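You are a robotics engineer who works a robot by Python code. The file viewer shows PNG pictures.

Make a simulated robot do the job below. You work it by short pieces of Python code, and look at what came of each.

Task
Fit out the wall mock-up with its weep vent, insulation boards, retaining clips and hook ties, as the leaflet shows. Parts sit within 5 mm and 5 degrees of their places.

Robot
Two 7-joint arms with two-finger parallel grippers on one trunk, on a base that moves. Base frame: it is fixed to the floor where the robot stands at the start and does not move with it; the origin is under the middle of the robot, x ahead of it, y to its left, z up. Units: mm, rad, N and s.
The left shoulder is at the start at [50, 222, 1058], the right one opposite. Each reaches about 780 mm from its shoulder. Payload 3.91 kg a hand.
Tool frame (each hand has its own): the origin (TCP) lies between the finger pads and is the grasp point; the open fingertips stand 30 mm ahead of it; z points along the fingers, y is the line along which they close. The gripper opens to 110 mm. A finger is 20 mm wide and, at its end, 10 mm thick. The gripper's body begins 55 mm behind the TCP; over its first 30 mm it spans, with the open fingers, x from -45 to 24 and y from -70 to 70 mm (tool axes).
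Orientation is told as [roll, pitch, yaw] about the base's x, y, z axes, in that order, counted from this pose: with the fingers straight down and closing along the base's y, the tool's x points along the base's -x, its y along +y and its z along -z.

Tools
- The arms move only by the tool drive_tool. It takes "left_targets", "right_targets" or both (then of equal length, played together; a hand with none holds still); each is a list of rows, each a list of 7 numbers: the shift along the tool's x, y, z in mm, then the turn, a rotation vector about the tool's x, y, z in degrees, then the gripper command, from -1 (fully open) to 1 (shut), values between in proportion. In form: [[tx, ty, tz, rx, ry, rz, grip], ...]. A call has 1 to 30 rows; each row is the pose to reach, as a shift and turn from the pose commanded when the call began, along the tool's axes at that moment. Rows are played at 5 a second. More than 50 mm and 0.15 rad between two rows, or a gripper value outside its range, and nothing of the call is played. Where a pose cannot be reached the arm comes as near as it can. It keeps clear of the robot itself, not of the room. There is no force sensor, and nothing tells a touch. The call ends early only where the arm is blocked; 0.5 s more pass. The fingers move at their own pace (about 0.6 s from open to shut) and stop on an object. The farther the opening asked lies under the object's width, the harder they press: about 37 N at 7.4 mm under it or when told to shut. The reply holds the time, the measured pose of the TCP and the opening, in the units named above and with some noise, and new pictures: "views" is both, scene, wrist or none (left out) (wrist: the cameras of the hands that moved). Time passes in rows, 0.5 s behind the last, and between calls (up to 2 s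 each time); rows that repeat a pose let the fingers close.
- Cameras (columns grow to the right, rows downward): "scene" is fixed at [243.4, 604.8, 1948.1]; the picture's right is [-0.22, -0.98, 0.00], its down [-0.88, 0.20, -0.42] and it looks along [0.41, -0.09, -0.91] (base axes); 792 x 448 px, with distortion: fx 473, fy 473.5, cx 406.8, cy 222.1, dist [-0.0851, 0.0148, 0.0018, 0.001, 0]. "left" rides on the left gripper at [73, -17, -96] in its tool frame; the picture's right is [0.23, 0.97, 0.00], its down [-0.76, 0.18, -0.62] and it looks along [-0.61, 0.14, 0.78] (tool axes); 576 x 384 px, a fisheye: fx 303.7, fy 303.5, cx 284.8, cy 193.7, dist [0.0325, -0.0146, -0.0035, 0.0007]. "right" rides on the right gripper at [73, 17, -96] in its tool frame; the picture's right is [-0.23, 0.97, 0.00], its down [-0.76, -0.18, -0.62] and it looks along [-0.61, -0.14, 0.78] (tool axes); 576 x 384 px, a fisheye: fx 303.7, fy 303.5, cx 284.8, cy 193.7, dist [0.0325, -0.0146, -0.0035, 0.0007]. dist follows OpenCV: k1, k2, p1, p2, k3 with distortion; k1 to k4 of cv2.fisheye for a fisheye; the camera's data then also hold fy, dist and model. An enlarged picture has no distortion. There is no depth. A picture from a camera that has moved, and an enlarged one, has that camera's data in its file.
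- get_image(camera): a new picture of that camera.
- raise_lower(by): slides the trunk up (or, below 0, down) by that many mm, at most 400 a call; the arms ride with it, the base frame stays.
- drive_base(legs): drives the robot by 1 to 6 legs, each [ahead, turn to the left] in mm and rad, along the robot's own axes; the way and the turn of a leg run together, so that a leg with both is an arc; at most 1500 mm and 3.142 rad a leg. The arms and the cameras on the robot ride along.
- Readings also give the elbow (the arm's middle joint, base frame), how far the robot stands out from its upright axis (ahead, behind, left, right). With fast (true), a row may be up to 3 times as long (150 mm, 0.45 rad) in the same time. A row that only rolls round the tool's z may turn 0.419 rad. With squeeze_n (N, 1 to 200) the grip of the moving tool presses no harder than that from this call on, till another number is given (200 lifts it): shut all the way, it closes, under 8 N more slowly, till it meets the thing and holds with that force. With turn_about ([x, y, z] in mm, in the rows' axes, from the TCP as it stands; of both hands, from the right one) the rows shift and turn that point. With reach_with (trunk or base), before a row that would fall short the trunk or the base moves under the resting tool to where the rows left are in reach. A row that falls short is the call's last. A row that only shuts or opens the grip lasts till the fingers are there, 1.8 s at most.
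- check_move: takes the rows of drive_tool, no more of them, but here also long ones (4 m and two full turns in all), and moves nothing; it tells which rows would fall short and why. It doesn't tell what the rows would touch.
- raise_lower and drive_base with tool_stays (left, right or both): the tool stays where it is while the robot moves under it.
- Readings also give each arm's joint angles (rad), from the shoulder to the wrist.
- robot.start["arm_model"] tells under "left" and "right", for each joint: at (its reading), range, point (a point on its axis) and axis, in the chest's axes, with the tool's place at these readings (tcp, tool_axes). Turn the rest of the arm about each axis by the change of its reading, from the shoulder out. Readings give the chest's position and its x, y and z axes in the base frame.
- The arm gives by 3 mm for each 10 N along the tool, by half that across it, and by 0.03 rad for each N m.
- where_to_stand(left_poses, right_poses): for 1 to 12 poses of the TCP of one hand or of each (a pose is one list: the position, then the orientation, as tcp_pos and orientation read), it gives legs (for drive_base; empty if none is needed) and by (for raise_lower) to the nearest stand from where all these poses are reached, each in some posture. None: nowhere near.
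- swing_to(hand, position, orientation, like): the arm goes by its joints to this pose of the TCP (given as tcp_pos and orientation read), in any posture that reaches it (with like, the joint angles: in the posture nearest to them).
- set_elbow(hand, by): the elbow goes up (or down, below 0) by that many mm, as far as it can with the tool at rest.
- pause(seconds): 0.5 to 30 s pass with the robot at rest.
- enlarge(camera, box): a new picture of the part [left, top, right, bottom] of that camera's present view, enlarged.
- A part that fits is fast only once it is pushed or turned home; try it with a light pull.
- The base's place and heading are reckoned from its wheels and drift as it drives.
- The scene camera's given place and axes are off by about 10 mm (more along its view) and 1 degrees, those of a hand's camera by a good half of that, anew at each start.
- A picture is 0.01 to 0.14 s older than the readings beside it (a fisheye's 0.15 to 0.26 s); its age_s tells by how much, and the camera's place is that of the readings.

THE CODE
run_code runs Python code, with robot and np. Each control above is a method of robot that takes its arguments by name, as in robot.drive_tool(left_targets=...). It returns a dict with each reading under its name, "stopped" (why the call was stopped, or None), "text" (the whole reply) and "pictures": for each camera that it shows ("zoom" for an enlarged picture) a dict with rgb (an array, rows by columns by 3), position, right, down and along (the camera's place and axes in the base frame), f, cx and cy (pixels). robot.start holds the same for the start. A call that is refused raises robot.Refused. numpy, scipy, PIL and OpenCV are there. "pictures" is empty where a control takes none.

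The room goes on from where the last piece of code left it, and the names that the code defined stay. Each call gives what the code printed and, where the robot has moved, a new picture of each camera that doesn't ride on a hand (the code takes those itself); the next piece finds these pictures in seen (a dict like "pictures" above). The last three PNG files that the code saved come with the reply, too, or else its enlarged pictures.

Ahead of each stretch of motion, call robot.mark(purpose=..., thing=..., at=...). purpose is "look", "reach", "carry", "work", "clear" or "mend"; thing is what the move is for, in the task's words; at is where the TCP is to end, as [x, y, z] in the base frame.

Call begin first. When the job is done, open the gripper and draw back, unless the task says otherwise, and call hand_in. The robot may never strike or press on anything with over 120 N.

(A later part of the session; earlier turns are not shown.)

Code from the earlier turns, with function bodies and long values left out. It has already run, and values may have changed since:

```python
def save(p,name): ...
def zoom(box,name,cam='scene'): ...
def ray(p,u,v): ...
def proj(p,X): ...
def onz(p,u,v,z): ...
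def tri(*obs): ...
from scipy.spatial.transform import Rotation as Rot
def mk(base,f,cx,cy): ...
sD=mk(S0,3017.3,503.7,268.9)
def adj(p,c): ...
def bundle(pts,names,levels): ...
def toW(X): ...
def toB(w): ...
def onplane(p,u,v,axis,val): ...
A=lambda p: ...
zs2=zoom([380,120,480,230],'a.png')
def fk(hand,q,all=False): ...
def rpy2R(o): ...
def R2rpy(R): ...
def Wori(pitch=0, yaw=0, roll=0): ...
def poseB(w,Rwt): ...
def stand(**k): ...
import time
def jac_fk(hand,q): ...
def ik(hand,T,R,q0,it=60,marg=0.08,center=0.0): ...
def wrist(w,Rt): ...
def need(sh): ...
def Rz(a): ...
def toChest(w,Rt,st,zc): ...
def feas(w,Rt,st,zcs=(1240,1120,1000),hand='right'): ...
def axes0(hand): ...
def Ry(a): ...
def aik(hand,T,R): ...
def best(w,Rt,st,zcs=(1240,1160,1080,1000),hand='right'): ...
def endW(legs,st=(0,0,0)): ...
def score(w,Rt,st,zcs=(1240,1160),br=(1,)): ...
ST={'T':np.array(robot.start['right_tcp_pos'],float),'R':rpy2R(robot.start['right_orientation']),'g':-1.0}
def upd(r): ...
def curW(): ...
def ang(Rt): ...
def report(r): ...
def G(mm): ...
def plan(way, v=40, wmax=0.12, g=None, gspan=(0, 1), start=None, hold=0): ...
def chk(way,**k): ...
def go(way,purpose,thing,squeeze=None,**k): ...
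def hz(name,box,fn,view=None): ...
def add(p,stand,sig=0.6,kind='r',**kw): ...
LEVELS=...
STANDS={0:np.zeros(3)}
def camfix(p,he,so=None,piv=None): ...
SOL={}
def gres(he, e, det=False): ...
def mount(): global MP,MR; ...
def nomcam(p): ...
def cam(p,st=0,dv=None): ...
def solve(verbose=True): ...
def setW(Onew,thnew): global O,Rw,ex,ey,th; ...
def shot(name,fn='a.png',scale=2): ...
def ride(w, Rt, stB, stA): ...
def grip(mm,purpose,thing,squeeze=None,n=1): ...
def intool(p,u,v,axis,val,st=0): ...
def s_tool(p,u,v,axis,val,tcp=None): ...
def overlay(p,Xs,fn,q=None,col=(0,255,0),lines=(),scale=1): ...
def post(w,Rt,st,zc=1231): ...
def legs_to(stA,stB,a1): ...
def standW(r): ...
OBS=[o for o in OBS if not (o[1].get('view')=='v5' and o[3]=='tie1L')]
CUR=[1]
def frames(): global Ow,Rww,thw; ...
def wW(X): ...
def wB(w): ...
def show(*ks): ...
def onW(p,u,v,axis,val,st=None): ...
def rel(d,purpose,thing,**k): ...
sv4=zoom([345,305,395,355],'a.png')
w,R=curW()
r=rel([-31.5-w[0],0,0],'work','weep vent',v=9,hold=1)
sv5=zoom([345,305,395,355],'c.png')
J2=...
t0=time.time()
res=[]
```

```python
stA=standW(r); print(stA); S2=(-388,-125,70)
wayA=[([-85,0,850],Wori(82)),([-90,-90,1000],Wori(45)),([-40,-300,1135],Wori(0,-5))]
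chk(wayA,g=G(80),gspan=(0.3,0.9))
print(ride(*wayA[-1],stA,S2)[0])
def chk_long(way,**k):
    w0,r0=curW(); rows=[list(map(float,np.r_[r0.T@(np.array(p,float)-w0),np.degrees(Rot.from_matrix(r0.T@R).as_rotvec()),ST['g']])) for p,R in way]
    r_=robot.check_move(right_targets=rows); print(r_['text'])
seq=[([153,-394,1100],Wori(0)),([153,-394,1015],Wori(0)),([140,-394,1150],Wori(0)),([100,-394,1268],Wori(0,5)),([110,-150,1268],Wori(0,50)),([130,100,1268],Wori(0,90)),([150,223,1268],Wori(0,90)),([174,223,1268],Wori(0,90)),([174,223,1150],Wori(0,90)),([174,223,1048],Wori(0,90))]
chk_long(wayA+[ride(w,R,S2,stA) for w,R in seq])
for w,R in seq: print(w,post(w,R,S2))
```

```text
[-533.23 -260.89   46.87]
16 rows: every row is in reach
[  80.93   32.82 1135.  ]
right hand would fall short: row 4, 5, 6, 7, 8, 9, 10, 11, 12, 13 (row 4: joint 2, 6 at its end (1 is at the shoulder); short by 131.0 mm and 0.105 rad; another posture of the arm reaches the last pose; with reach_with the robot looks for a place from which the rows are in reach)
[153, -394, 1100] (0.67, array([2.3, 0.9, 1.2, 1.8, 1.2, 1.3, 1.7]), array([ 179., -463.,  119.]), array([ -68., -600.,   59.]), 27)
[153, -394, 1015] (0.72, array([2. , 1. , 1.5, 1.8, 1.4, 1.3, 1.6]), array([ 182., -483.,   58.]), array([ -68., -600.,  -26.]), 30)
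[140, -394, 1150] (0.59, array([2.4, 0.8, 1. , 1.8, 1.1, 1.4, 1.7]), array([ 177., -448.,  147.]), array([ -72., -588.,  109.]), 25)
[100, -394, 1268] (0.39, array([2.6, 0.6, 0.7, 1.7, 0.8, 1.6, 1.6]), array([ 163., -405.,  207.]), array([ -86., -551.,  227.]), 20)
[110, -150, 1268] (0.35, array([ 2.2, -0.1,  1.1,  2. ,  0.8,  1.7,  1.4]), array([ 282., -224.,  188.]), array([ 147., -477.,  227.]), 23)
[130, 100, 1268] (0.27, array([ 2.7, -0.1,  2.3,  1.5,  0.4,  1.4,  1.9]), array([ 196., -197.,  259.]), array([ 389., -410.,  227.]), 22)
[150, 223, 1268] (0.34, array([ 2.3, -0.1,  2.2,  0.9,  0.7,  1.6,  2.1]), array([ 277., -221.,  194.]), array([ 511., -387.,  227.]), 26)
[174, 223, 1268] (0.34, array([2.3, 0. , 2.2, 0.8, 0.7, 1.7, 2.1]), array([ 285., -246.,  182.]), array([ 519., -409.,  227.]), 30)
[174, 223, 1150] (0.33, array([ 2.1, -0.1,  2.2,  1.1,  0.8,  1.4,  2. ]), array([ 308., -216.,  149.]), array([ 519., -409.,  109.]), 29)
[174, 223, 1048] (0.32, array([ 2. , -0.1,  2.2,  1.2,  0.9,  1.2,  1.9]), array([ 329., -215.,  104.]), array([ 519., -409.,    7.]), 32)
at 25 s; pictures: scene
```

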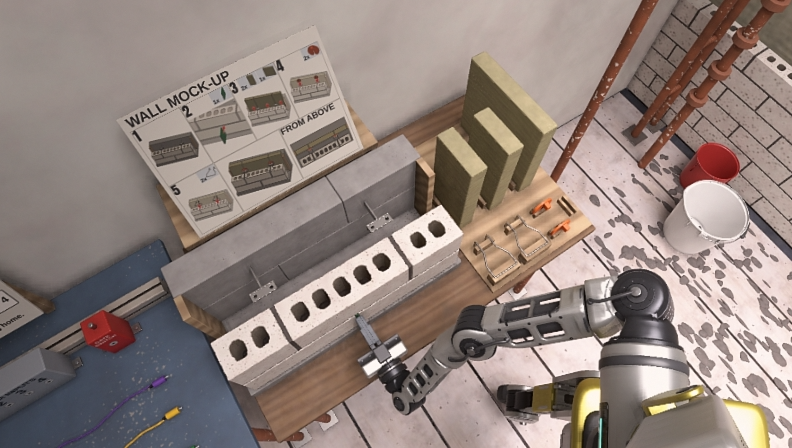

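```python
def dense(way,step=40,wstep=0.15):
    out=[way[0]]
    for (a,Ra),(b,Rb) in zip(way[:-1],way[1:]):
        a=np.array(a,float); b=np.array(b,float); rv=Rot.from_matrix(Ra.T@Rb).as_rotvec(); n=int(max(1,np.ceil(np.linalg.norm(b-a)/step),np.ceil(np.linalg.norm(rv)/wstep)))
        for k in range(1,n+1): out.append((a+(b-a)*k/n,Ra@Rot.from_rotvec(rv*k/n).as_matrix()))
    return out
def states(w,Rt,st,zc,hand='right'):
    T,R=toChest(w,Rt,st,zc); o=aik(hand,T,R)
    if o is None: return None
    Q,mg,el=o; ok=(np.hypot(el[:,0],el[:,1])>210)&((el[:,2]+zc>1100)|((el@Rz(st[2]).T)[:,0]+st[0]<-80))
    m=np.where(ok[None],mg,-1).ravel(); k=m>0
    return Q.reshape(-1,7)[k],m[k]
def dp(way,st,zc=1232,q0=None,filt=None,hand='right'):
    prev=None; back=[]; SS=[]
    for w,Rt in dense(way):
        s_=states(w,Rt,st,zc,hand)
        if s_ is None or len(s_[1])==0: return -1,('unreach',np.round(w))
        Q,m=s_
        if prev is None:
            v=m.copy()
            if q0 is not None: v=np.where(np.abs(Q-q0).max(1)<0.4,1.0,-1)
            if filt is not None: v=np.where(filt(Q),v,-1)
        else:
            D=np.abs(Q[:,None]-prev[0][None]).max(2); c=np.where(D<0.42,prev[1][None]-D*1e-3,-1); back.append(c.argmax(1)); v=np.minimum(c.max(1),m)
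        if v.max()<0: return -1,('broken',np.round(w))
        prev=(Q,v); SS.append(Q)
    i=v.argmax(); qs=[SS[-1][i]]
    for b,Q in zip(back[::-1],SS[-2::-1]): i=b[i]; qs.append(Q[i])
    return v.max(),np.array(qs[::-1])
def bway(px,py,ty,yaw0=0,yaw1=90):
    return [([px,py,1100],Wori(0,yaw0)),([px,py,1015],Wori(0,yaw0)),([px,py,1080],Wori(0,yaw0)),([min(px,110),py+10,1268],Wori(0,yaw0)),([130,ty,1268],Wori(0,yaw1)),([174,ty,1268],Wori(0,yaw1)),([174,ty,1048],Wori(0,yaw1))]
t0=time.time()
outer=lambda Q:(Q[:,2]<0)&(Q[:,1]<1.57)&(Q[:,5]>0)
for st in [(-388,-125,70),(-375,-100,55),(-350,-70,45),(-400,-130,35),(-375,-100,25),(-400,-250,20),(-350,-250,10),(-330,-200,0)]:
    o=[]
    for n,wy in (('bL',bway(153,-394,223)),('bR',bway(153,-501,-223)),('bC',bway(229,-609,0))):
        a=dp(wy,st); b=dp(wy,st,filt=outer); o.append('%s any %.2f outer %.2f %s'%(n,a[0],b[0],'' if b[0]>0 else b[1]))
    print(st,o)
print(time.time()-t0)
```

```text
(-388, -125, 70) ["bL any 0.19 outer -1.00 ('broken', array([ 153, -394, 1100]))", "bR any 0.16 outer -1.00 ('broken', array([ 153, -501, 1100]))", "bC any -1.00 outer -1.00 ('unreach', array([ 229, -609, 1100]))"]
(-375, -100, 55) ["bL any 0.08 outer -1.00 ('broken', array([ 153, -394, 1100]))", "bR any 0.31 outer -1.00 ('broken', array([ 153, -501, 1100]))", "bC any 0.07 outer -1.00 ('broken', array([ 229, -609, 1100]))"]
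(-350, -70, 45) ["bL any -1.00 outer -1.00 ('broken', array([ 153, -394, 1100]))", "bR any 0.19 outer -1.00 ('broken', array([ 153, -501, 1100]))", "bC any 0.08 outer -1.00 ('broken', array([ 229, -609, 1100]))"]
(-400, -130, 35) ["bL any -1.00 outer -1.00 ('broken', array([ 153, -394, 1100]))", "bR any 0.27 outer -1.00 ('broken', array([ 153, -501, 1100]))", "bC any 0.01 outer -1.00 ('broken', array([ 130.,    0., 1268.]))"]
(-375, -100, 25) ["bL any -1.00 outer -1.00 ('broken', array([ 121.,  -43., 1268.]))", "bR any 0.26 outer -1.00 ('broken', array([ 153, -501, 1100]))", "bC any -1.00 outer -1.00 ('broken', array([ 150., -602., 1205.]))"]
(-400, -250, 20) ["bL any -1.00 outer -1.00 ('unreach', array([ 121.,  -43., 1268.]))", "bR any 0.16 outer -1.00 ('broken', array([ 123., -320., 1268.]))", "bC any -1.00 outer -1.00 ('broken', array([ 123., -200., 1268.]))"]
(-350, -250, 10) ["bL any -1.00 outer -1.00 ('broken', array([ 120.,  -80., 1268.]))", "bR any 0.26 outer -1.00 ('broken', array([ 125., -296., 1268.]))", "bC any -1.00 outer -1.00 ('broken', array([ 125., -160., 1268.]))"]
(-330, -200, 0) ["bL any -1.00 outer -1.00 ('unreach', array([ 121.,  -43., 1268.]))", "bR any 0.29 outer -1.00 ('broken', array([ 123., -320., 1268.]))", "bC any -1.00 outer -1.00 ('broken', array([ 229, -609, 1100]))"]
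3.5995426177978516
at 25 s; pictures: none, as the robot has not moved
```

```python
def fam(T,yaw,pitch=0):
    o=aik('right',np.array(T,float),Wori(pitch,yaw))
    if o is None: print(T,'out'); return
    Q,mg,el=o; print(T,yaw)
    for b in range(4):
        ok=mg[b]>0.03
        if not ok.any(): continue
        st_=[i for i in range(120) if ok[i] and not ok[i-1]]
        for s_ in st_:
            ii=[]; i=s_
            while ok[i%120]: ii.append(i%120); i+=1
            j=ii[int(np.argmax(mg[b,ii]))]
            print('    br',b,'n',len(ii),'best %.2f'%mg[b,j],Q[b,j].round(1),'elbow',el[ii[0]].round(),'->',el[ii[-1]].round())
for T,y in [([520,-300,35],0),([430,-450,35],0),([430,-450,-200],-45),([300,-580,35],-30),([300,-580,-200],-45),([100,-650,35],-45),([100,-650,-200],-45)]: fam(T,y)
t0=time.time(); chk_long(wayA+[(ride([153,-394,1100],Wori(0),(-400,-130,35),stA))]); print(time.time()-t0)
```

```text
[520, -300, 35] 0
    br 0 n 16 best 0.28 [ 2.3  0.6 -2.2  1.   2.2 -1.7  0.3] elbow [ 237. -349.  194.] -> [ 271. -390.  110.]
    br 0 n 21 best 0.18 [ 2.4 -0.2  2.4  1.  -2.5 -1.6 -0.5] elbow [ 312. -134.  113.] -> [ 254. -189.  215.]
    br 1 n 16 best 0.21 [ 2.3  0.6 -2.1  1.  -1.1  1.8 -2.8] elbow [ 237. -349.  194.] -> [ 271. -390.  110.]
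    br 1 n 21 best 0.18 [ 2.4 -0.2  2.4  1.   0.6  1.6  2.6] elbow [ 312. -134.  113.] -> [ 254. -189.  215.]
    br 2 n 8 best 0.08 [-1.   2.5  1.4  1.   1.9 -1.9  0.4] elbow [ 252. -380.  153.] -> [ 271. -390.  110.]
    br 3 n 8 best 0.08 [-1.   2.5  1.4  1.  -1.3  1.9 -2.7] elbow [ 252. -380.  153.] -> [ 271. -390.  110.]
[430, -450, 35] 0
    br 0 n 7 best 0.16 [ 2.6  1.  -2.3  1.3  2.  -1.8  0.1] elbow [ 150. -457.  153.] -> [ 166. -474.  110.]
    br 0 n 24 best 0.34 [ 2.4 -0.1  2.1  1.3 -2.5 -1.5 -1. ] elbow [ 326. -205.  113.] -> [ 218. -255.  244.]
    br 1 n 28 best 0.37 [ 2.5 -0.   2.2  1.3  0.5  1.5  2.3] elbow [ 326. -205.  113.] -> [ 198. -280.  252.]
    br 2 n 19 best 0.30 [-0.4  2.3  0.5  1.3  2.2 -1.7  0. ] elbow [ 147. -393.  225.] -> [ 166. -474.  110.]
[430, -450, -200] -45
    br 0 n 19 best 0.55 [ 1.9  1.3 -2.   1.6  1.6 -1.5  1. ] elbow [ 154. -495.   60.] -> [ 162. -474. -114.]
    br 0 n 35 best 0.34 [ 2.1 -0.1  2.2  1.6 -2.1 -1.  -0.4] elbow [ 325. -202. -115.] -> [ 287. -278.  172.]
    br 1 n 19 best 0.55 [ 1.9  1.3 -2.   1.6 -1.5  1.5 -2.1] elbow [ 154. -495.   60.] -> [ 162. -474. -114.]
    br 1 n 34 best 0.30 [ 2.  -0.1  2.1  1.6  1.1  1.1  2.7] elbow [ 325. -202. -115.] -> [ 292. -270.  168.]
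    br 2 n 20 best 0.43 [-0.7  2.1  0.3  1.6  2.  -1.1  1. ] elbow [ 216. -396.  176.] -> [ 150. -500.   40.]
    br 3 n 20 best 0.43 [-0.7  2.1  0.3  1.6 -1.1  1.1 -2.2] elbow [ 216. -396.  176.] -> [ 150. -500.   40.]
[300, -580, 35] -30
    br 0 n 25 best 0.44 [ 2.4  0.2  1.7  1.3 -2.4 -1.6 -0.9] elbow [ 311. -316.  108.] -> [ 185. -316.  249.]
    br 1 n 34 best 0.48 [2.5 0.2 1.8 1.3 0.6 1.5 2.3] elbow [ 311. -316.  108.] -> [ 121. -355.  257.]
    br 2 n 21 best 0.32 [ 0.2  2.2 -0.3  1.3  2.2 -1.7  0.1] elbow [  70. -405.  234.] -> [  49. -501.  107.]
    br 3 n 9 best 0.12 [ 0.2  2.  -0.   1.3 -1.2  1.9 -2.9] elbow [  40. -470.  166.] -> [  49. -501.  107.]
[300, -580, -200] -45
    br 0 n 6 best 0.11 [ 2.8  0.8  2.5  1.6  2.7 -0.8  0.1] elbow [ 142. -437.  185.] -> [ 103. -464.  166.]
    br 0 n 9 best 0.31 [-0.8  1.3  1.   1.6  1.4 -1.7  0.6] elbow [  19. -517.  -33.] -> [  41. -500. -109.]
    br 0 n 38 best 0.65 [ 1.9  0.2  1.9  1.6 -2.  -1.2 -0.9] elbow [ 311. -311. -115.] -> [ 217. -385.  186.]
    br 1 n 4 best 0.09 [ 2.9  0.8  2.5  1.6 -0.6  0.8 -2.9] elbow [ 126. -448.  179.] -> [ 103. -464.  166.]
    br 1 n 9 best 0.31 [-0.8  1.3  1.   1.6 -1.7  1.7 -2.5] elbow [  19. -517.  -33.] -> [  41. -500. -109.]
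    br 1 n 42 best 0.65 [1.9 0.2 1.9 1.6 1.2 1.2 2.2] elbow [ 311. -311. -115.] -> [ 184. -408.  191.]
    br 2 n 37 best 0.71 [ 0.5  1.9 -0.8  1.6  1.8 -1.3  0.6] elbow [ 142. -437.  185.] -> [  41. -500. -109.]
    br 3 n 1 best 0.05 [-0.6  2.5 -0.8  1.6  0.   0.7  2.9] elbow [ 184. -408.  191.] -> [ 184. -408.  191.]
    br 3 n 35 best 0.50 [ 1.4  1.7 -1.5  1.6 -1.5  1.5 -2.5] elbow [ 126. -448.  179.] -> [  41. -500. -109.]
[100, -650, 35] -45
    br 0 n 24 best 0.44 [ 2.5  0.5  1.3  1.3 -2.4 -1.6 -1.2] elbow [ 239. -424.  112.] -> [ 130. -364.  250.]
    br 1 n 27 best 0.44 [2.5 0.5 1.3 1.3 0.7 1.6 2. ] elbow [ 239. -424.  112.] -> [ 105. -363.  257.]
    br 2 n 15 best 0.20 [ 0.8  2.4 -0.8  1.3  2.1 -1.8  0. ] elbow [ -55. -407.  210.] -> [ -88. -462.  111.]
    br 2 n 5 best 0.08 [-1.1  2.5 -2.2  1.3 -1.9 -1.9 -1.4] elbow [ 239. -424.  112.] -> [ 235. -408.  142.]
    br 3 n 1 best 0.03 [ 0.5  2.5 -1.   1.3 -0.7  1.6  3. ] elbow [ -55. -407.  210.] -> [ -55. -407.  210.]
    br 3 n 5 best 0.08 [-1.1  2.5 -2.2  1.3  1.2  1.9  1.7] elbow [ 239. -424.  112.] -> [ 235. -408.  142.]
[100, -650, -200] -45
    br 0 n 4 best 0.10 [-1.   0.9  1.5  1.6  1.2 -1.9  0.1] elbow [-107. -462.  -81.] -> [ -94. -460. -109.]
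    br 0 n 37 best 0.87 [ 2.1  0.7  1.7  1.6 -2.  -1.1 -1.4] elbow [ 244. -420. -110.] -> [ 123. -442.  188.]
    br 1 n 39 best 0.87 [2.1 0.7 1.7 1.6 1.2 1.1 1.7] elbow [ 244. -420. -110.] -> [ 103. -444.  192.]
    br 2 n 37 best 0.31 [ 1.4  2.3 -1.6  1.6  1.7 -1.4  0.2] elbow [  31. -452.  189.] -> [ -94. -460. -109.]
    br 2 n 16 best 0.17 [-0.5  2.4 -1.4  1.6 -2.6 -0.8 -1. ] elbow [ 245. -425.   99.] -> [ 123. -442.  188.]
    br 3 n 30 best 0.24 [ 0.1  2.3 -1.4  1.6 -0.3  0.7  2.7] elbow [ 245. -425.   99.] -> [ -18. -458.  170.]
every row is in reach
0.2987973690032959
at 25 s; pictures: scene
```

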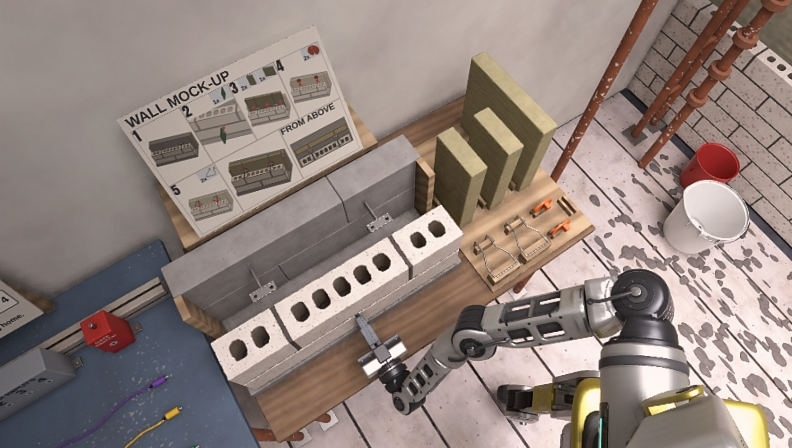

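```python
FAM={'in+':lambda Q:(Q[:,2]>0)&(Q[:,1]<1.57)&(Q[:,5]>0)&(Q[:,0]>1),'in-':lambda Q:(Q[:,2]>0)&(Q[:,1]<1.57)&(Q[:,5]<0)&(Q[:,0]>1),'out+':lambda Q:(Q[:,1]>1.57)&(Q[:,5]>0),'out-':lambda Q:(Q[:,1]>1.57)&(Q[:,5]<0)}
def bway(px,py,ty,yaw1=90):
    return [([px,py,1100],Wori(0)),([px,py,1015],Wori(0)),([px,py,1060],Wori(0)),([min(px,130),py+(10 if px<200 else 100),1268],Wori(0)),([150,ty,1268],Wori(0,yaw1)),([174,ty,1268],Wori(0,yaw1)),([174,ty,1048],Wori(0,yaw1))]
def sway(px,py,pz,tx,ty,tz):
    return [([px,py,pz+60],Wori(0)),([px,py,pz],Wori(0)),([px+10,py,pz+120],Wori(0)),([10,-330,1050],Wori(0)),([tx-20,ty,1060],Wori(0)),([tx,ty,1060],Wori(0)),([tx,ty,tz],Wori(0))]
t0=time.time()
for st in [(-388,-125,70),(-400,-110,75),(-360,-130,65),(-375,-130,45),(-390,-140,38),(-400,-160,40),(-375,-130,32)]:
    print(st)
    for f in FAM:
        o=[]
        for n,a in (('bL',(153,-394,223)),('bR',(153,-501,-223)),('bC',(229,-609,0))):
            o.append('%s %d/%d'%(n,100*dp(bway(*a,90),st,filt=FAM[f])[0],100*dp(bway(*a,-90),st,filt=FAM[f])[0]))
        if st[2]<50:
          for n,a in (('cR',(-90,-603,803,125,-150,995)),('cL',(-10,-603,803,125,150,995)),('tR',(-60,-506,795,50,-150,990)),('tL',(-60,-396,795,50,150,990))):
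            o.append('%s %d'%(n,100*dp(sway(*a),st,filt=FAM[f])[0]))
        print('    ',f,o)
print(time.time()-t0)
```

```text
(-388, -125, 70)
     in+ ['bL 24/-100', 'bR 14/-100', 'bC -100/-100']
     in- ['bL 22/22', 'bR 14/14', 'bC -100/-100']
     out+ ['bL -100/-100', 'bR -100/-100', 'bC -100/-100']
     out- ['bL -100/-100', 'bR -100/-100', 'bC -100/-100']
(-400, -110, 75)
     in+ ['bL 29/-100', 'bR -100/-100', 'bC -100/-100']
     in- ['bL 28/28', 'bR -100/-100', 'bC -100/-100']
     out+ ['bL -100/-100', 'bR 0/-100', 'bC -100/-100']
     out- ['bL -100/-100', 'bR -100/-100', 'bC -100/-100']
(-360, -130, 65)
     in+ ['bL 14/-100', 'bR 29/-100', 'bC -100/-100']
     in- ['bL 13/13', 'bR 29/29', 'bC -100/-100']
     out+ ['bL -100/-100', 'bR -100/-100', 'bC 16/-100']
     out- ['bL -100/-100', 'bR -100/-100', 'bC 15/15']
(-375, -130, 45)
     in+ ['bL -100/-100', 'bR 21/-100', 'bC 6/-100', 'cR -100', 'cL -100', 'tR -100', 'tL -100']
     in- ['bL -100/-100', 'bR 19/19', 'bC 6/6', 'cR -100', 'cL -100', 'tR -100', 'tL -100']
     out+ ['bL -100/-100', 'bR -100/5', 'bC -100/-100', 'cR -100', 'cL -100', 'tR -100', 'tL -100']
     out- ['bL -100/-100', 'bR 15/15', 'bC 15/13', 'cR -100', 'cL -100', 'tR -100', 'tL -100']
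(-390, -140, 38)
     in+ ['bL -100/-100', 'bR 23/-100', 'bC 2/-100', 'cR 2', 'cL -100', 'tR -100', 'tL -100']
     in- ['bL -100/-100', 'bR 18/18', 'bC 2/2', 'cR 2', 'cL -100', 'tR -100', 'tL -100']
     out+ ['bL -100/-100', 'bR -100/11', 'bC -100/-100', 'cR -100', 'cL -100', 'tR 2', 'tL -100']
     out- ['bL -100/-100', 'bR 24/24', 'bC -100/-100', 'cR 2', 'cL 3', 'tR 2', 'tL -100']
(-400, -160, 40)
     in+ ['bL -100/-100', 'bR 24/-100', 'bC 5/-100', 'cR 2', 'cL -100', 'tR -100', 'tL -100']
     in- ['bL -100/-100', 'bR 19/19', 'bC 5/5', 'cR 2', 'cL -100', 'tR -100', 'tL -100']
     out+ ['bL -100/-100', 'bR -100/14', 'bC -100/-100', 'cR -100', 'cL -100', 'tR 3', 'tL -100']
     out- ['bL -100/-100', 'bR 24/24', 'bC -100/-100', 'cR 2', 'cL 4', 'tR 3', 'tL -100']
(-375, -130, 32)
     in+ ['bL -100/-100', 'bR 16/-100', 'bC -100/-100', 'cR -100', 'cL -100', 'tR -100', 'tL -100']
     in- ['bL -100/-100', 'bR 16/16', 'bC -100/-100', 'cR -100', 'cL -100', 'tR -100', 'tL -100']
     out+ ['bL -100/-100', 'bR -100/12', 'bC -100/-100', 'cR -100', 'cL -100', 'tR 2', 'tL -100']
     out- ['bL -100/-100', 'bR 28/28', 'bC -100/-100', 'cR 2', 'cL 3', 'tR 2', 'tL -100']
19.870758295059204
at 25 s; pictures: none, as the robot has not moved
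```

```python
outer=lambda Q:(Q[:,2]<0)&(Q[:,5]>0)&(Q[:,0]>0.3)&(Q[:,1]<1.9)
def mmap(z,yaw,pitch=0,f=outer,zc=1232,lowel=1100):
    print('z',z,'yaw',yaw,'pitch',pitch); ys=list(range(150,-701,-75)); print('     '+''.join('%5d'%y for y in ys))
    for x in range(600,99,-50):
        row=''
        for y in ys:
            o=aik('right',np.array([x,y,z-zc],float),Wori(pitch,yaw)); m=-1
            if o is not None:
                Q,mg,el=o; mm=np.where(((np.hypot(el[:,0],el[:,1])>210)&(el[:,2]+zc>lowel))[None],mg,-1).ravel(); Q=Q.reshape(-1,7); m=np.where(f(Q),mm,-1).max()
            row+='%5s'%('%d'%(100*m) if m>0 else '.')
        print('%5d'%x+row)
mmap(1268,-90); mmap(1310,-90); mmap(1048,-90); mmap(1000,-20); mmap(800,-10,lowel=950)
```

```text
z 1268 yaw -90 pitch 0
       150   75    0  -75 -150 -225 -300 -375 -450 -525 -600 -675
  600    .    .    .    .    .    .    .    .    .    .    .    .
  550    .    .    .   27   30   29   25   20    .    .    .    .
  500    .    1   33   38   36   33   29   24   20    .    .    .
  450    .   25   43   43   40   34   28   23   18   15    .    .
  400    4   34   48   46   41   34   26   18   12    9   11    .
  350   12   39   48   45   38   29   19   10    4    1    2    .
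  300   16   42   49   44   37   26   11    .    .    .    .    0
  250   18   44   48   43   33   20    2    .    .    .    .    .
  200   18   43   49   34   23   17    .    .    .    .    .    .
  150   17   40   43   25   14   10    .    .    .    .    .    .
  100   14   36   39   20    8    4    .    .    .    .    .    .
z 1310 yaw -90 pitch 0
       150   75    0  -75 -150 -225 -300 -375 -450 -525 -600 -675
  600    .    .    .    .    .    .    .    .    .    .    .    .
  550    .    .    .    .   18   18   14    .    .    .    .    .
  500    .    .   22   28   28   26   21   16   10    .    .    .
  450    .   16   34   36   33   29   23   17   12    8    .    .
  400    .   27   40   38   33   28   21   13    7    5    3    .
  350    8   34   40   36   31   23   13    5    .    .    .    .
  300   14   39   40   35   27   17    6    .    .    .    .    .
  250   16   40   39   35   26   13    .    .    .    .    .    .
  200   18   42   40   34   23    8    .    .    .    .    .    .
  150   18   41   40   35   24    5    .    .    .    .    .    .
  100   15   36   41   34   23    4    .    .    .    .    .    .
z 1048 yaw -90 pitch 0
       150   75    0  -75 -150 -225 -300 -375 -450 -525 -600 -675
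  600    .    .    .   32   50   54   49   30    .    .    .    .
  550    .    6   41   61   62   61   59   56   54    1    .    .
  500    .   28   53   63   63   61   58   56   54   54    .    .
  450    8   37   60   65   62   59   56   53   51   51   52    .
  400   15   42   64   64   54   51   54   49   47   47   48   28
  350   18   43   61   44   34   30   34   45    .   47   41   46
  300   17   42   44   26   15   11   15   28   46   68   69   51
  250   14   38   30   10    .    .    .   12    .    .   50   68
  200    8   30   18    .    .    .    .    .    .    .    .    .
  150    .   20    9    .    .    .    .    .    .    .    .    .
  100    .    7    3    .    .    .    .    .    .    .    .    .
z 1000 yaw -20 pitch 0
       150   75    0  -75 -150 -225 -300 -375 -450 -525 -600 -675
  600    .    .    .   30   48   53   46   23    .    .    .    .
  550    .    4   40   62   66   65   64   45   21    .    .    .
  500    .   27   53   67   66   65   64   58   35    7    .    .
  450    8   37   60   68   67   66   64   62   44   18    5    .
  400   15   42   64   65   55   52   55   59   49   23    .   26
  350   18   43   62   45   35   31   35   46    .   26    .   12
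  300   17   42   45   28   16   12   17   29   47   25    .    2
  250   14   38   31   12    .    .    .   13    .    .    .   10
  200    8   31   19    .    .    .    .    .    .    .    .    .
  150    1   22   10    .    .    .    .    .    .    .    .    .
  100    .   10    4    .    .    .    .    .    .    .    .    .
z 800 yaw -10 pitch 0
       150   75    0  -75 -150 -225 -300 -375 -450 -525 -600 -675
  600    .    .    .    .    .    .    .    .    .    .    .    .
  550    .    .    .   24   44   48   29    3    .    .    .    .
  500    .    .   37   61   81   70   52   28    .    .    .    .
  450    .   23   50   73   84   85   68   44   16   10    .    .
  400    1   33   58   79   82   84   79   57   27    .   29    .
  350   11   39   63   74   69   66   70   67   38    3   15    .
  300   15   42   65   63   53   50   54   64   45    8    9   30
  250   18   43   62   49   39   36   40   50   49   11    4   48
  200   18   42   55   39   28   24   28   40   51   13    6   51
  150   17   38   47   30   19   14   20   17   50   16   18    .
  100   15   33   40   25    7    .    .   11   45   19   45   57
at 25 s; pictures: none, as the robot has not moved
```

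```python
def rob(x,y,z,yaw,st,pitch=0): return Rz(st[2])@np.array([x,y,z],float)+[st[0],st[1],0],Wori(pitch,yaw+st[2])
C=(-332,-155)
for h in (5,12,18):
    SA=C+(h,); SC=C+(72,); SB=C+(42,)
    ways={'bL':[([153,-394,1100],Wori(0)),([153,-394,1015],Wori(0)),([153,-394,1060],Wori(0)),([80,-394,1275],Wori(0)),rob(385,-80,1275,-90,SA)]+[ride(w,R,SC,SA) for w,R in (([100,223,1275],Wori(0,-90)),([174,223,1270],Wori(0,-90)),([174,223,1048],Wori(0,-90)))],
    'bR':[([153,-501,1100],Wori(0)),([153,-501,1015],Wori(0)),([153,-501,1060],Wori(0)),([100,-450,1275],Wori(0,-30)),([90,-223,1275],Wori(0,-90)),([174,-223,1270],Wori(0,-90)),([174,-223,1048],Wori(0,-90))],
    'bC':[([229,-609,1100],Wori(0)),([229,-609,1015],Wori(0)),([229,-609,1060],Wori(0)),([150,-520,1200],Wori(0,-10)),([90,-480,1275],Wori(0,-50)),([80,-250,1275],Wori(0,-90)),([80,0,1275],Wori(0,-90)),([174,0,1270],Wori(0,-90)),([174,0,1048],Wori(0,-90))],
    'cR':[([100,-150,1100],Wori(0)),([0,-450,1050],Wori(0)),([-90,-603,880],Wori(0)),([-90,-603,803],Wori(0)),([-60,-560,950],Wori(0)),([40,-350,1060],Wori(0)),([125,-150,1060],Wori(0)),([125,-150,995],Wori(0))],
    'tL':[([100,-150,1100],Wori(0)),([0,-380,1030],Wori(0)),([-60,-396,880],Wori(0)),([-60,-396,795],Wori(0)),([-50,-396,950],Wori(0)),([20,-330,1040],Wori(0)),([50,-150,1040],Wori(0)),([50,-150,990],Wori(0))]}
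    for k,wy in ways.items():
        d_=dp(wy,SA,filt=outer); print(h,k,round(d_[0],2),'' if d_[0]>0 else d_[1],end=' | ')
        chk_long([([-85,0,850],Wori(82)),([-110,-40,1000],Wori(40,15)),rob(400,-200,1130,-15,stA)]+[ride(w,R,SA,stA) for w,R in wy])
```

```text
5 bL 0.24  | every row is in reach
5 bR 0.22  | every row is in reach
5 bC -1 ('broken', array([ 213., -591., 1088.])) | right hand would fall short: row 4, 5, 6, 11, 12 (row 4: joint 7 at its end (1 is at the shoulder); short by 25.0 mm and 0.017 rad; another posture of the arm reaches the last pose; with reach_with the robot looks for a place from which the rows are in reach)
5 cR 0.18  | every row is in reach
5 tL 0.05  | every row is in reach
12 bL 0.18  | every row is in reach
12 bR 0.13  | every row is in reach
12 bC -1 ('broken', array([ 229, -609, 1100])) | right hand would fall short: row 4, 5, 6, 11 (row 4: joint 7 at its end (1 is at the shoulder); short by 22.0 mm and 0.0 rad; another posture of the arm reaches the last pose; with reach_with the robot looks for a place from which the rows are in reach)
12 cR 0.11  | every row is in reach
12 tL -1 ('unreach', array([ -50., -396.,  950.])) | right hand would fall short: row 8 (row 8: joint 4 at its end (1 is at the shoulder); short by 19.0 mm and 0.0 rad; another posture of the arm reaches the last pose; with reach_with the robot looks for a place from which the rows are in reach)
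18 bL 0.03  | every row is in reach
18 bR 0.11  | right hand would fall short: row 7 (row 7: joint 1, 6 at its end (1 is at the shoulder); short by 32.0 mm and 0.07 rad; another posture of the arm reaches the last pose; with reach_with the robot looks for a place from which the rows are in reach)
18 bC -1 ('broken', array([ 229, -609, 1100])) | right hand would fall short: row 4, 5, 6, 8, 9 (row 4: joint 7 at its end (1 is at the shoulder); short by 22.0 mm and 0.0 rad; another posture of the arm reaches the last pose; with reach_with the robot looks for a place from which the rows are in reach)
18 cR 0.05  | every row is in reach
18 tL -1 ('unreach', array([   0., -380., 1030.])) | right hand would fall short: row 5, 6, 8, 9, 10 (row 5: joint 4 at its end (1 is at the shoulder); short by 11.0 mm and 0.0 rad; another posture of the arm reaches the last pose; with reach_with the robot looks for a place from which the rows are in reach)
at 25 s; pictures: scene
```

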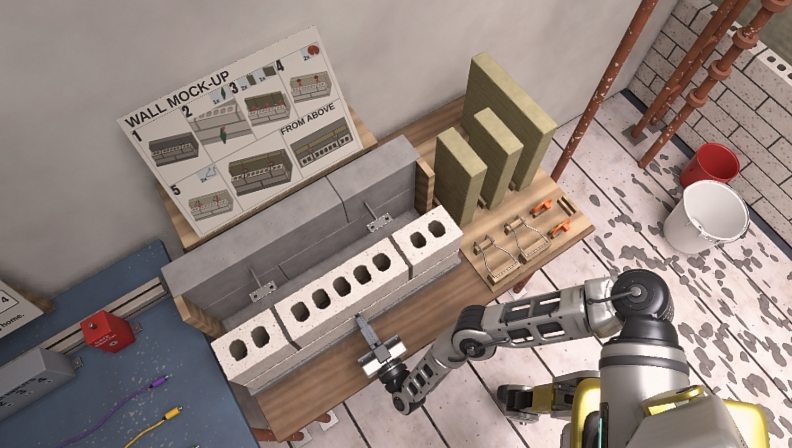

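```python
r=go([([-85,0,850],Wori(82)),([-110,-40,1000],Wori(40,15)),rob(400,-200,1130,-8,stA)],'clear','weep vent',g=G(80),gspan=(0.3,0.9))
p=shot('w1'); sv5=zoom([335,295,395,345],'b.png')
```

```text
W [-114.28 -106.19 1130.4 ] pitch,yaw,roll [ 0.06 38.61  0.34] width 80.2 q [ 2.02  0.89 -1.81  1.97 -1.28  1.56 -1.96] elbowW [ -51.55 -386.03 1315.1 ] chest z 1232.1 stopped None
b.png 8.83 times; it has an f, cx and cy of its own 4176.9 767.4 -643.7
at 29 s; pictures: scene, a.png, b.png
```

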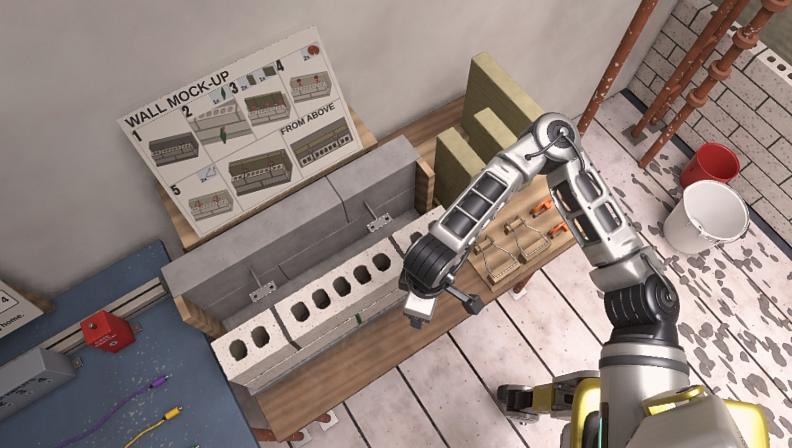

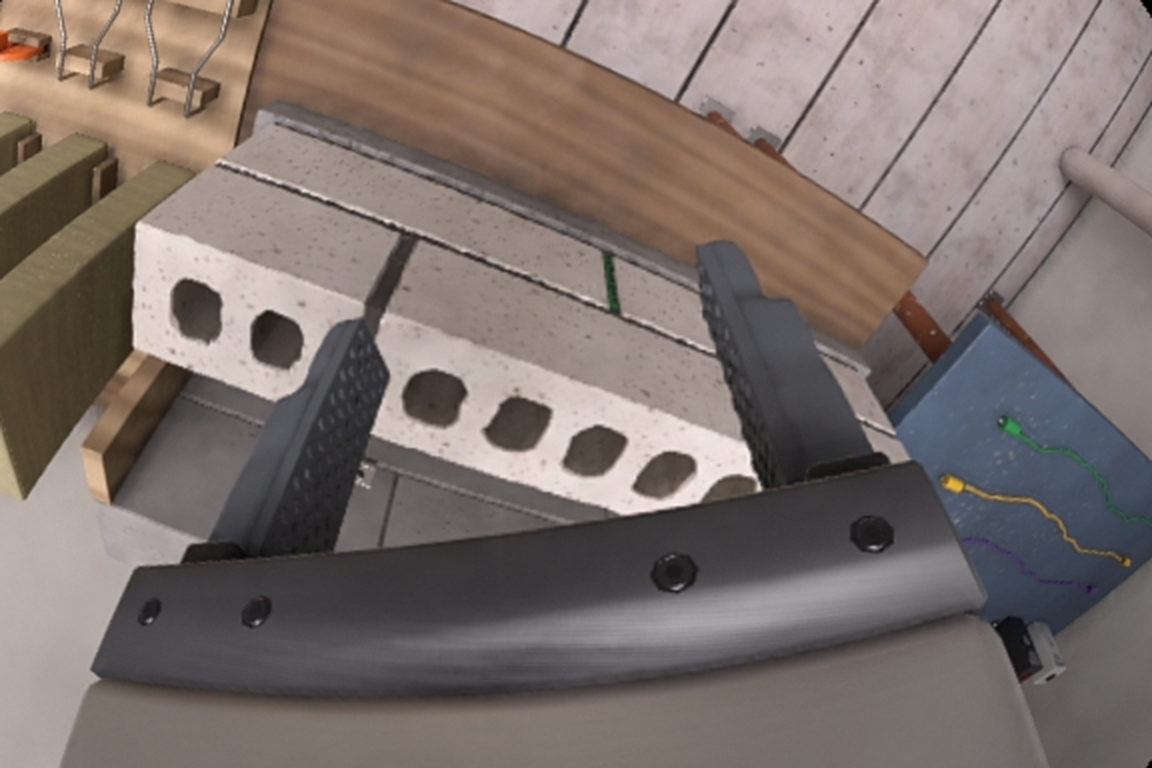

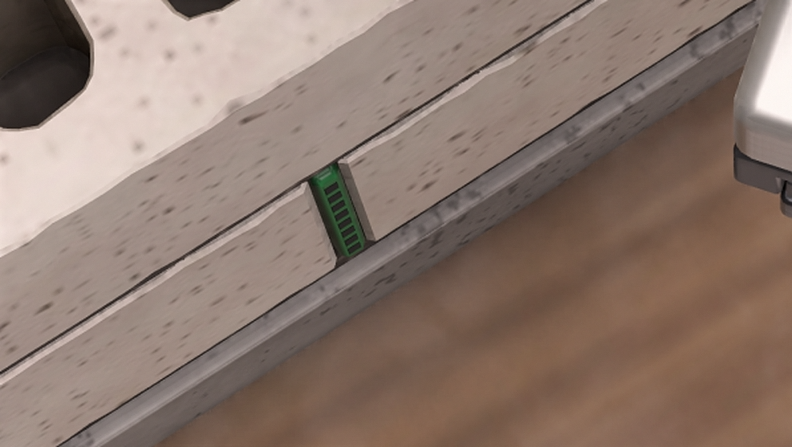

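```python
hz('w1a',[20,40,200,270],None)
stA=standW(r); SA=(-332,-155,5)
dx=np.array(SA[:2])-stA[:2]; t=np.radians(SA[2]-stA[2]); print(stA,np.degrees(np.arctan2(dx[1],dx[0])),(SA[2]+stA[2])/2)
legs=legs_to(stA,SA,115); print(legs)
robot.mark(purpose='reach',thing='insulation board',at=[float(x) for x in toB(rob(400,-200,1130,-8,SA)[0])])
r=robot.drive_base(legs=legs); upd(r); report(r); print(standW(r))
p=shot('w2')
```

```text
w1a 1.70 times; it has an f, cx and cy of its own (576, 576, 3)
[-533.23 -260.89   46.87] 27.75431251992077 25.932671449545257
[[115.0, -0.2984204042247812], [117.57514863690326, -0.43226767184077636]]
W [  78.1  -322.95 1129.5 ] pitch,yaw,roll [ 0.06 -3.44  0.46] width 80.2 q [ 2.01  0.89 -1.81  1.96 -1.28  1.56 -1.96] elbowW [ -63.03 -574.16 1318.1 ] chest z 1233.8 stopped None
[-337.77 -154.39    4.92]
at 32 s; pictures: scene, a.png
```

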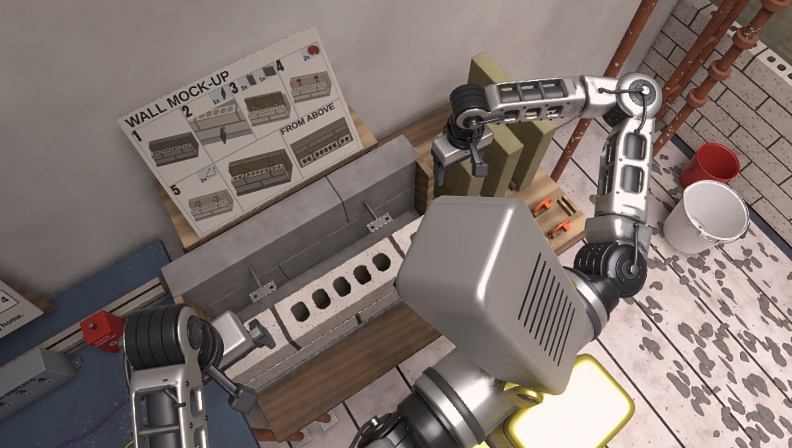

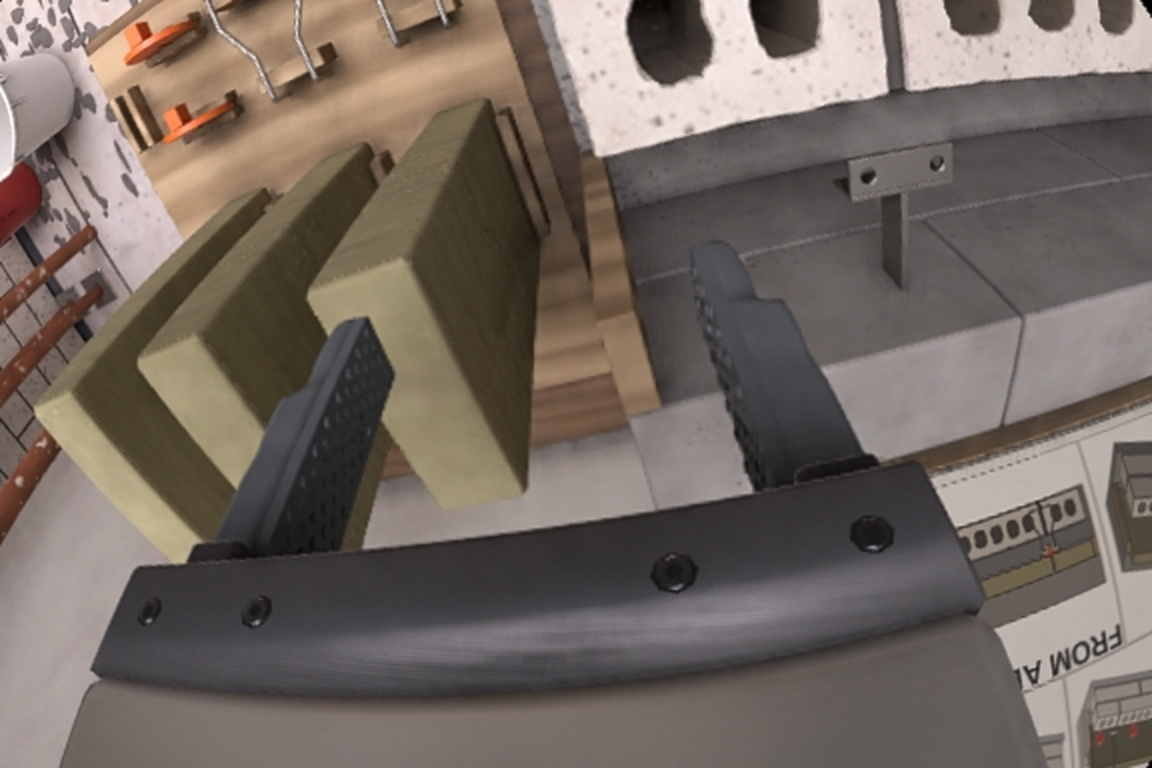

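```python
hz('w2a',[400,30,520,170],'a.png'); hz('w2b',[140,60,345,270],'b.png'); hz('w2c',[50,0,240,100],'c.png')
```

```text
w2a 2.70 times; it has an f, cx and cy of its own (576, 576, 3)
w2b 2.42 times; it has an f, cx and cy of its own (576, 576, 3)
w2c 1.87 times; it has an f, cx and cy of its own (576, 576, 3)
at 32 s; pictures: a.png, b.png, c.png
```

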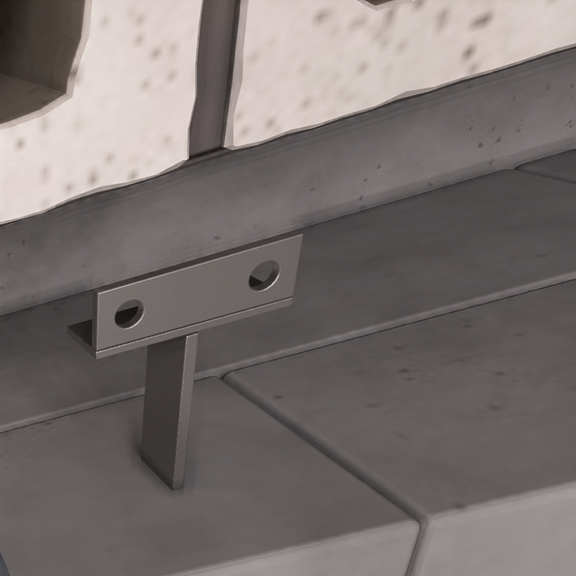

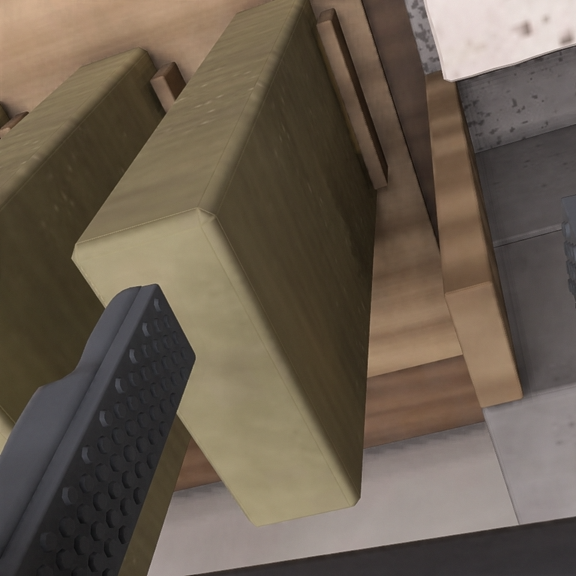

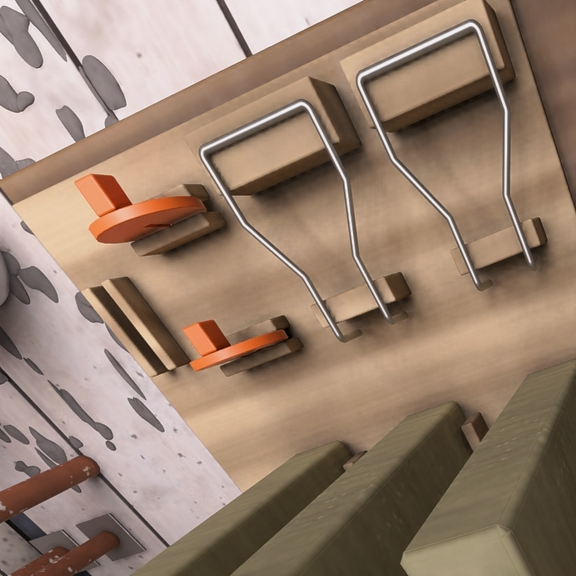

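```python
def newstand(r):
    k=max(STANDS)+1; x_,y_,h_=r['robot x, y, heading']; STANDS[k]=np.array([x_,y_,0.]); SOL['so'][k]=SOL['so'].get(k-1,np.zeros(3)).copy(); CUR[0]=k; return k
k=newstand(r)
add('w2a',k,sig=0.4,aRh_r=(129,313),aRh_l=(264,275),aR_fr=(96,290),aR_fl=(303,234),aR_br=(97,358),aR_bl=(293,303),aRw_w=(177,489),aRw_p=(191,335))
add('w2a',k,sig=0.8,leafJ=(424,519),jRbr=(189,160),jRbl=(224,147))
add(sD,0,kind='s',sig=0.5,aRh_l=(284,300),aRh_r=(377,246),aR_bl=(246,291),aR_br=(383,210),aR_fr=(414,254),aR_fl=(277,336),aRw_w=(231,128),aRw_p=(313,247))
add(sD,0,kind='s',sig=0.8,leafJ=(95,138),jRbl=(379,367),jRbr=(404,352))
add('w2b',k,sig=1.0,b1FR=(72,258),b1FL=(207,213),b1BL=(360,503),b1BR=(258,527),battenR_FR=(446,293),battenR_FL=(491,282),battenR_BR=(481,407),battenR_BL=(522,398),brickBR=(443,79))
add(zs2,0,kind='s',sig=0.8,battenR_BL=(339,166),battenR_BR=(361,152),battenR_FR=(416,219),battenR_FL=(391,235))
add('w2c',k,sig=0.8,tie1L=(470,24),tie1R=(361,77),tie2L=(303,104),tie2R=(205,151),tie1HookL=(531,264),tie1HookR=(479,286),tie2HookL=(388,317),tie2HookR=(342,338))
OBS=[o for o in OBS if not (o[1].get('view')=='r0' and o[3] in('b1BR','b1BL','tie1L'))]
LEVELS.append(['aRh_r','aRh_l','aR_fr','aR_fl','aR_br','aR_bl']); LEVELS[2]+=['battenR_BR','battenR_BL']; LEVELS[0]+=['jRbr','jRbl']
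t0=time.time(); solve(); frames(); print(time.time()-t0)
show('aRh_r','aRh_l','aR_fr','aR_fl','aR_br','aR_bl','aRw_w','aRw_p','leafJ','battenR_FR','battenR_FL','battenR_BR','battenR_BL','battenL_FL','b1FR','b1FL','b1BR','b1BL','brickBR','brickFR','brickFL','tie1L','tie1R','tie1HookL','tie1HookR','trayFL','plinthFR')
report(r); print(standW(r))
```

```text
cost 60.1 n 174 scene [-9.85 -1.61 11.35  0.01  0.36 -0.56] left [-4.57  1.77  1.63 -0.28 -0.26  0.04] hand [ 8.59 -3.32 -4.22 -0.43  0.53  0.19] sd [0.28 0.51 0.84 0.13 0.1  0.07] stands {1: array([ 0.65, -2.33,  0.79]), 2: array([-1.88,  5.55,  0.52])}
worst [('r', 'r0', 'brickBR', 2.2), ('s', None, 'battenR_FL', 3.1), ('r', 'r0', 'plinthFR', 1.8), ('r', 'v1', 'tie2R', 2.0), ('r', 'v1', 'tie1L', 2.2), ('r', 'v6', 'brickFR', 1.8), ('r', 'v6', 'jRl', 2.0), ('r', 'v6', 'jRr', 1.7), ('r', 'w2', 'b1BR', 1.6)]
6.141874074935913
aRh_r [ 128.02 -170.62  961.75] [1.61 1.49 1.05]
aRh_l [ 128.16 -130.87  961.75] [1.69 1.58 1.03]
aR_fr [ 117.81 -180.57  961.52] [1.57 1.47 1.06]
aR_fl [ 118.31 -121.39  961.75] [1.7  1.59 1.03]
aR_br [ 139.75 -180.23  961.87] [1.61 1.48 1.05]
aR_bl [ 139.42 -121.1   961.94] [1.74 1.61 1.03]
aRw_w [ 198.85 -151.1   962.79] [1.84 1.62 1.29]
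aRw_p [ 141.02 -150.94  961.67] [1.69 1.56 1.27]
leafJ [ 199.57  -99.56 1008.27] [2.06 1.86 1.54]
battenR_FR [ 144.25 -314.88 1008.73] [1.42 1.32 1.06]
battenR_FL [ 144.07 -297.41 1009.01] [1.44 1.37 1.06]
battenR_BR [ 199.38 -314.68 1008.89] [1.65 1.46 1.17]
battenR_BL [ 198.75 -298.41 1008.97] [1.66 1.48 1.16]
battenL_FL [ 142.44  313.81 1009.04] [2.94 3.   1.14]
b1FR [  86.42 -420.58 1024.85] [1.34 1.15 0.82]
b1FL [  85.43 -373.76 1024.76] [1.33 1.19 0.83]
b1BR [ 220.91 -419.27 1025.01] [1.85 1.59 0.99]
b1BL [ 221.85 -373.6  1024.91] [1.79 1.54 0.99]
brickBR [  88.26 -297.12  960.38] [1.35 1.37 0.83]
brickFR [  -0.62 -296.98  960.45] [1.28 1.27 0.68]
brickFL [ -0.81 298.17 960.44] [2.71 2.69 0.73]
tie1L [ -92.64 -361.99  767.03] [1.2  1.19 0.99]
tie1R [ -92.52 -433.26  766.61] [1.08 1.01 0.93]
tie1HookL [  16.22 -377.35  766.48] [1.23 1.08 1.  ]
tie1HookR [  16.81 -417.15  766.14] [1.23 1.05 1.02]
trayFL [-115.4  -343.64  726.27] [1.21 1.28 1.26]
plinthFR [  -6.12 -314.43  758.84] [1.34 1.19 1.18]
W [  79.2  -319.13 1129.5 ] pitch,yaw,roll [ 0.06 -3.69  0.46] width 80.2 q [ 2.01  0.89 -1.81  1.96 -1.28  1.56 -1.96] elbowW [ -63.02 -569.73 1318.1 ] chest z 1233.8 stopped None
[-335.95 -148.77    4.68]
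at 32 s; pictures: none, as the robot has not moved
```

```python
b1=np.mean([wW(SOL['X'][k]) for k in('b1FR','b1FL','b1BR','b1BL')],0); print(b1)
r=go([([b1[0]-3,b1[1]+2,1072],Wori(0)),([b1[0],b1[1],1014.5],Wori(0))],'reach','insulation board',v=25)
p=shot('w3'); hz('w3a',[150,0,430,230],'b.png'); sb=zoom([420,90,520,190],'c.png')
```

```text
[ 153.65 -396.8  1024.88]
W [ 154.1 -397.  1014.8] pitch,yaw,roll [-0.11  0.04 -0.11] width 80.2 q [ 1.76  0.94 -1.92  1.67 -1.48  1.36 -2.36] elbowW [ -60.63 -578.85 1265.  ] chest z 1234.7 stopped None
w3a 1.65 times; it has an f, cx and cy of its own (576, 576, 3)
c.png 4.40 times; it has an f, cx and cy of its own 2081.1 114.9 588.1
at 34 s; pictures: scene, a.png, b.png, c.png
```

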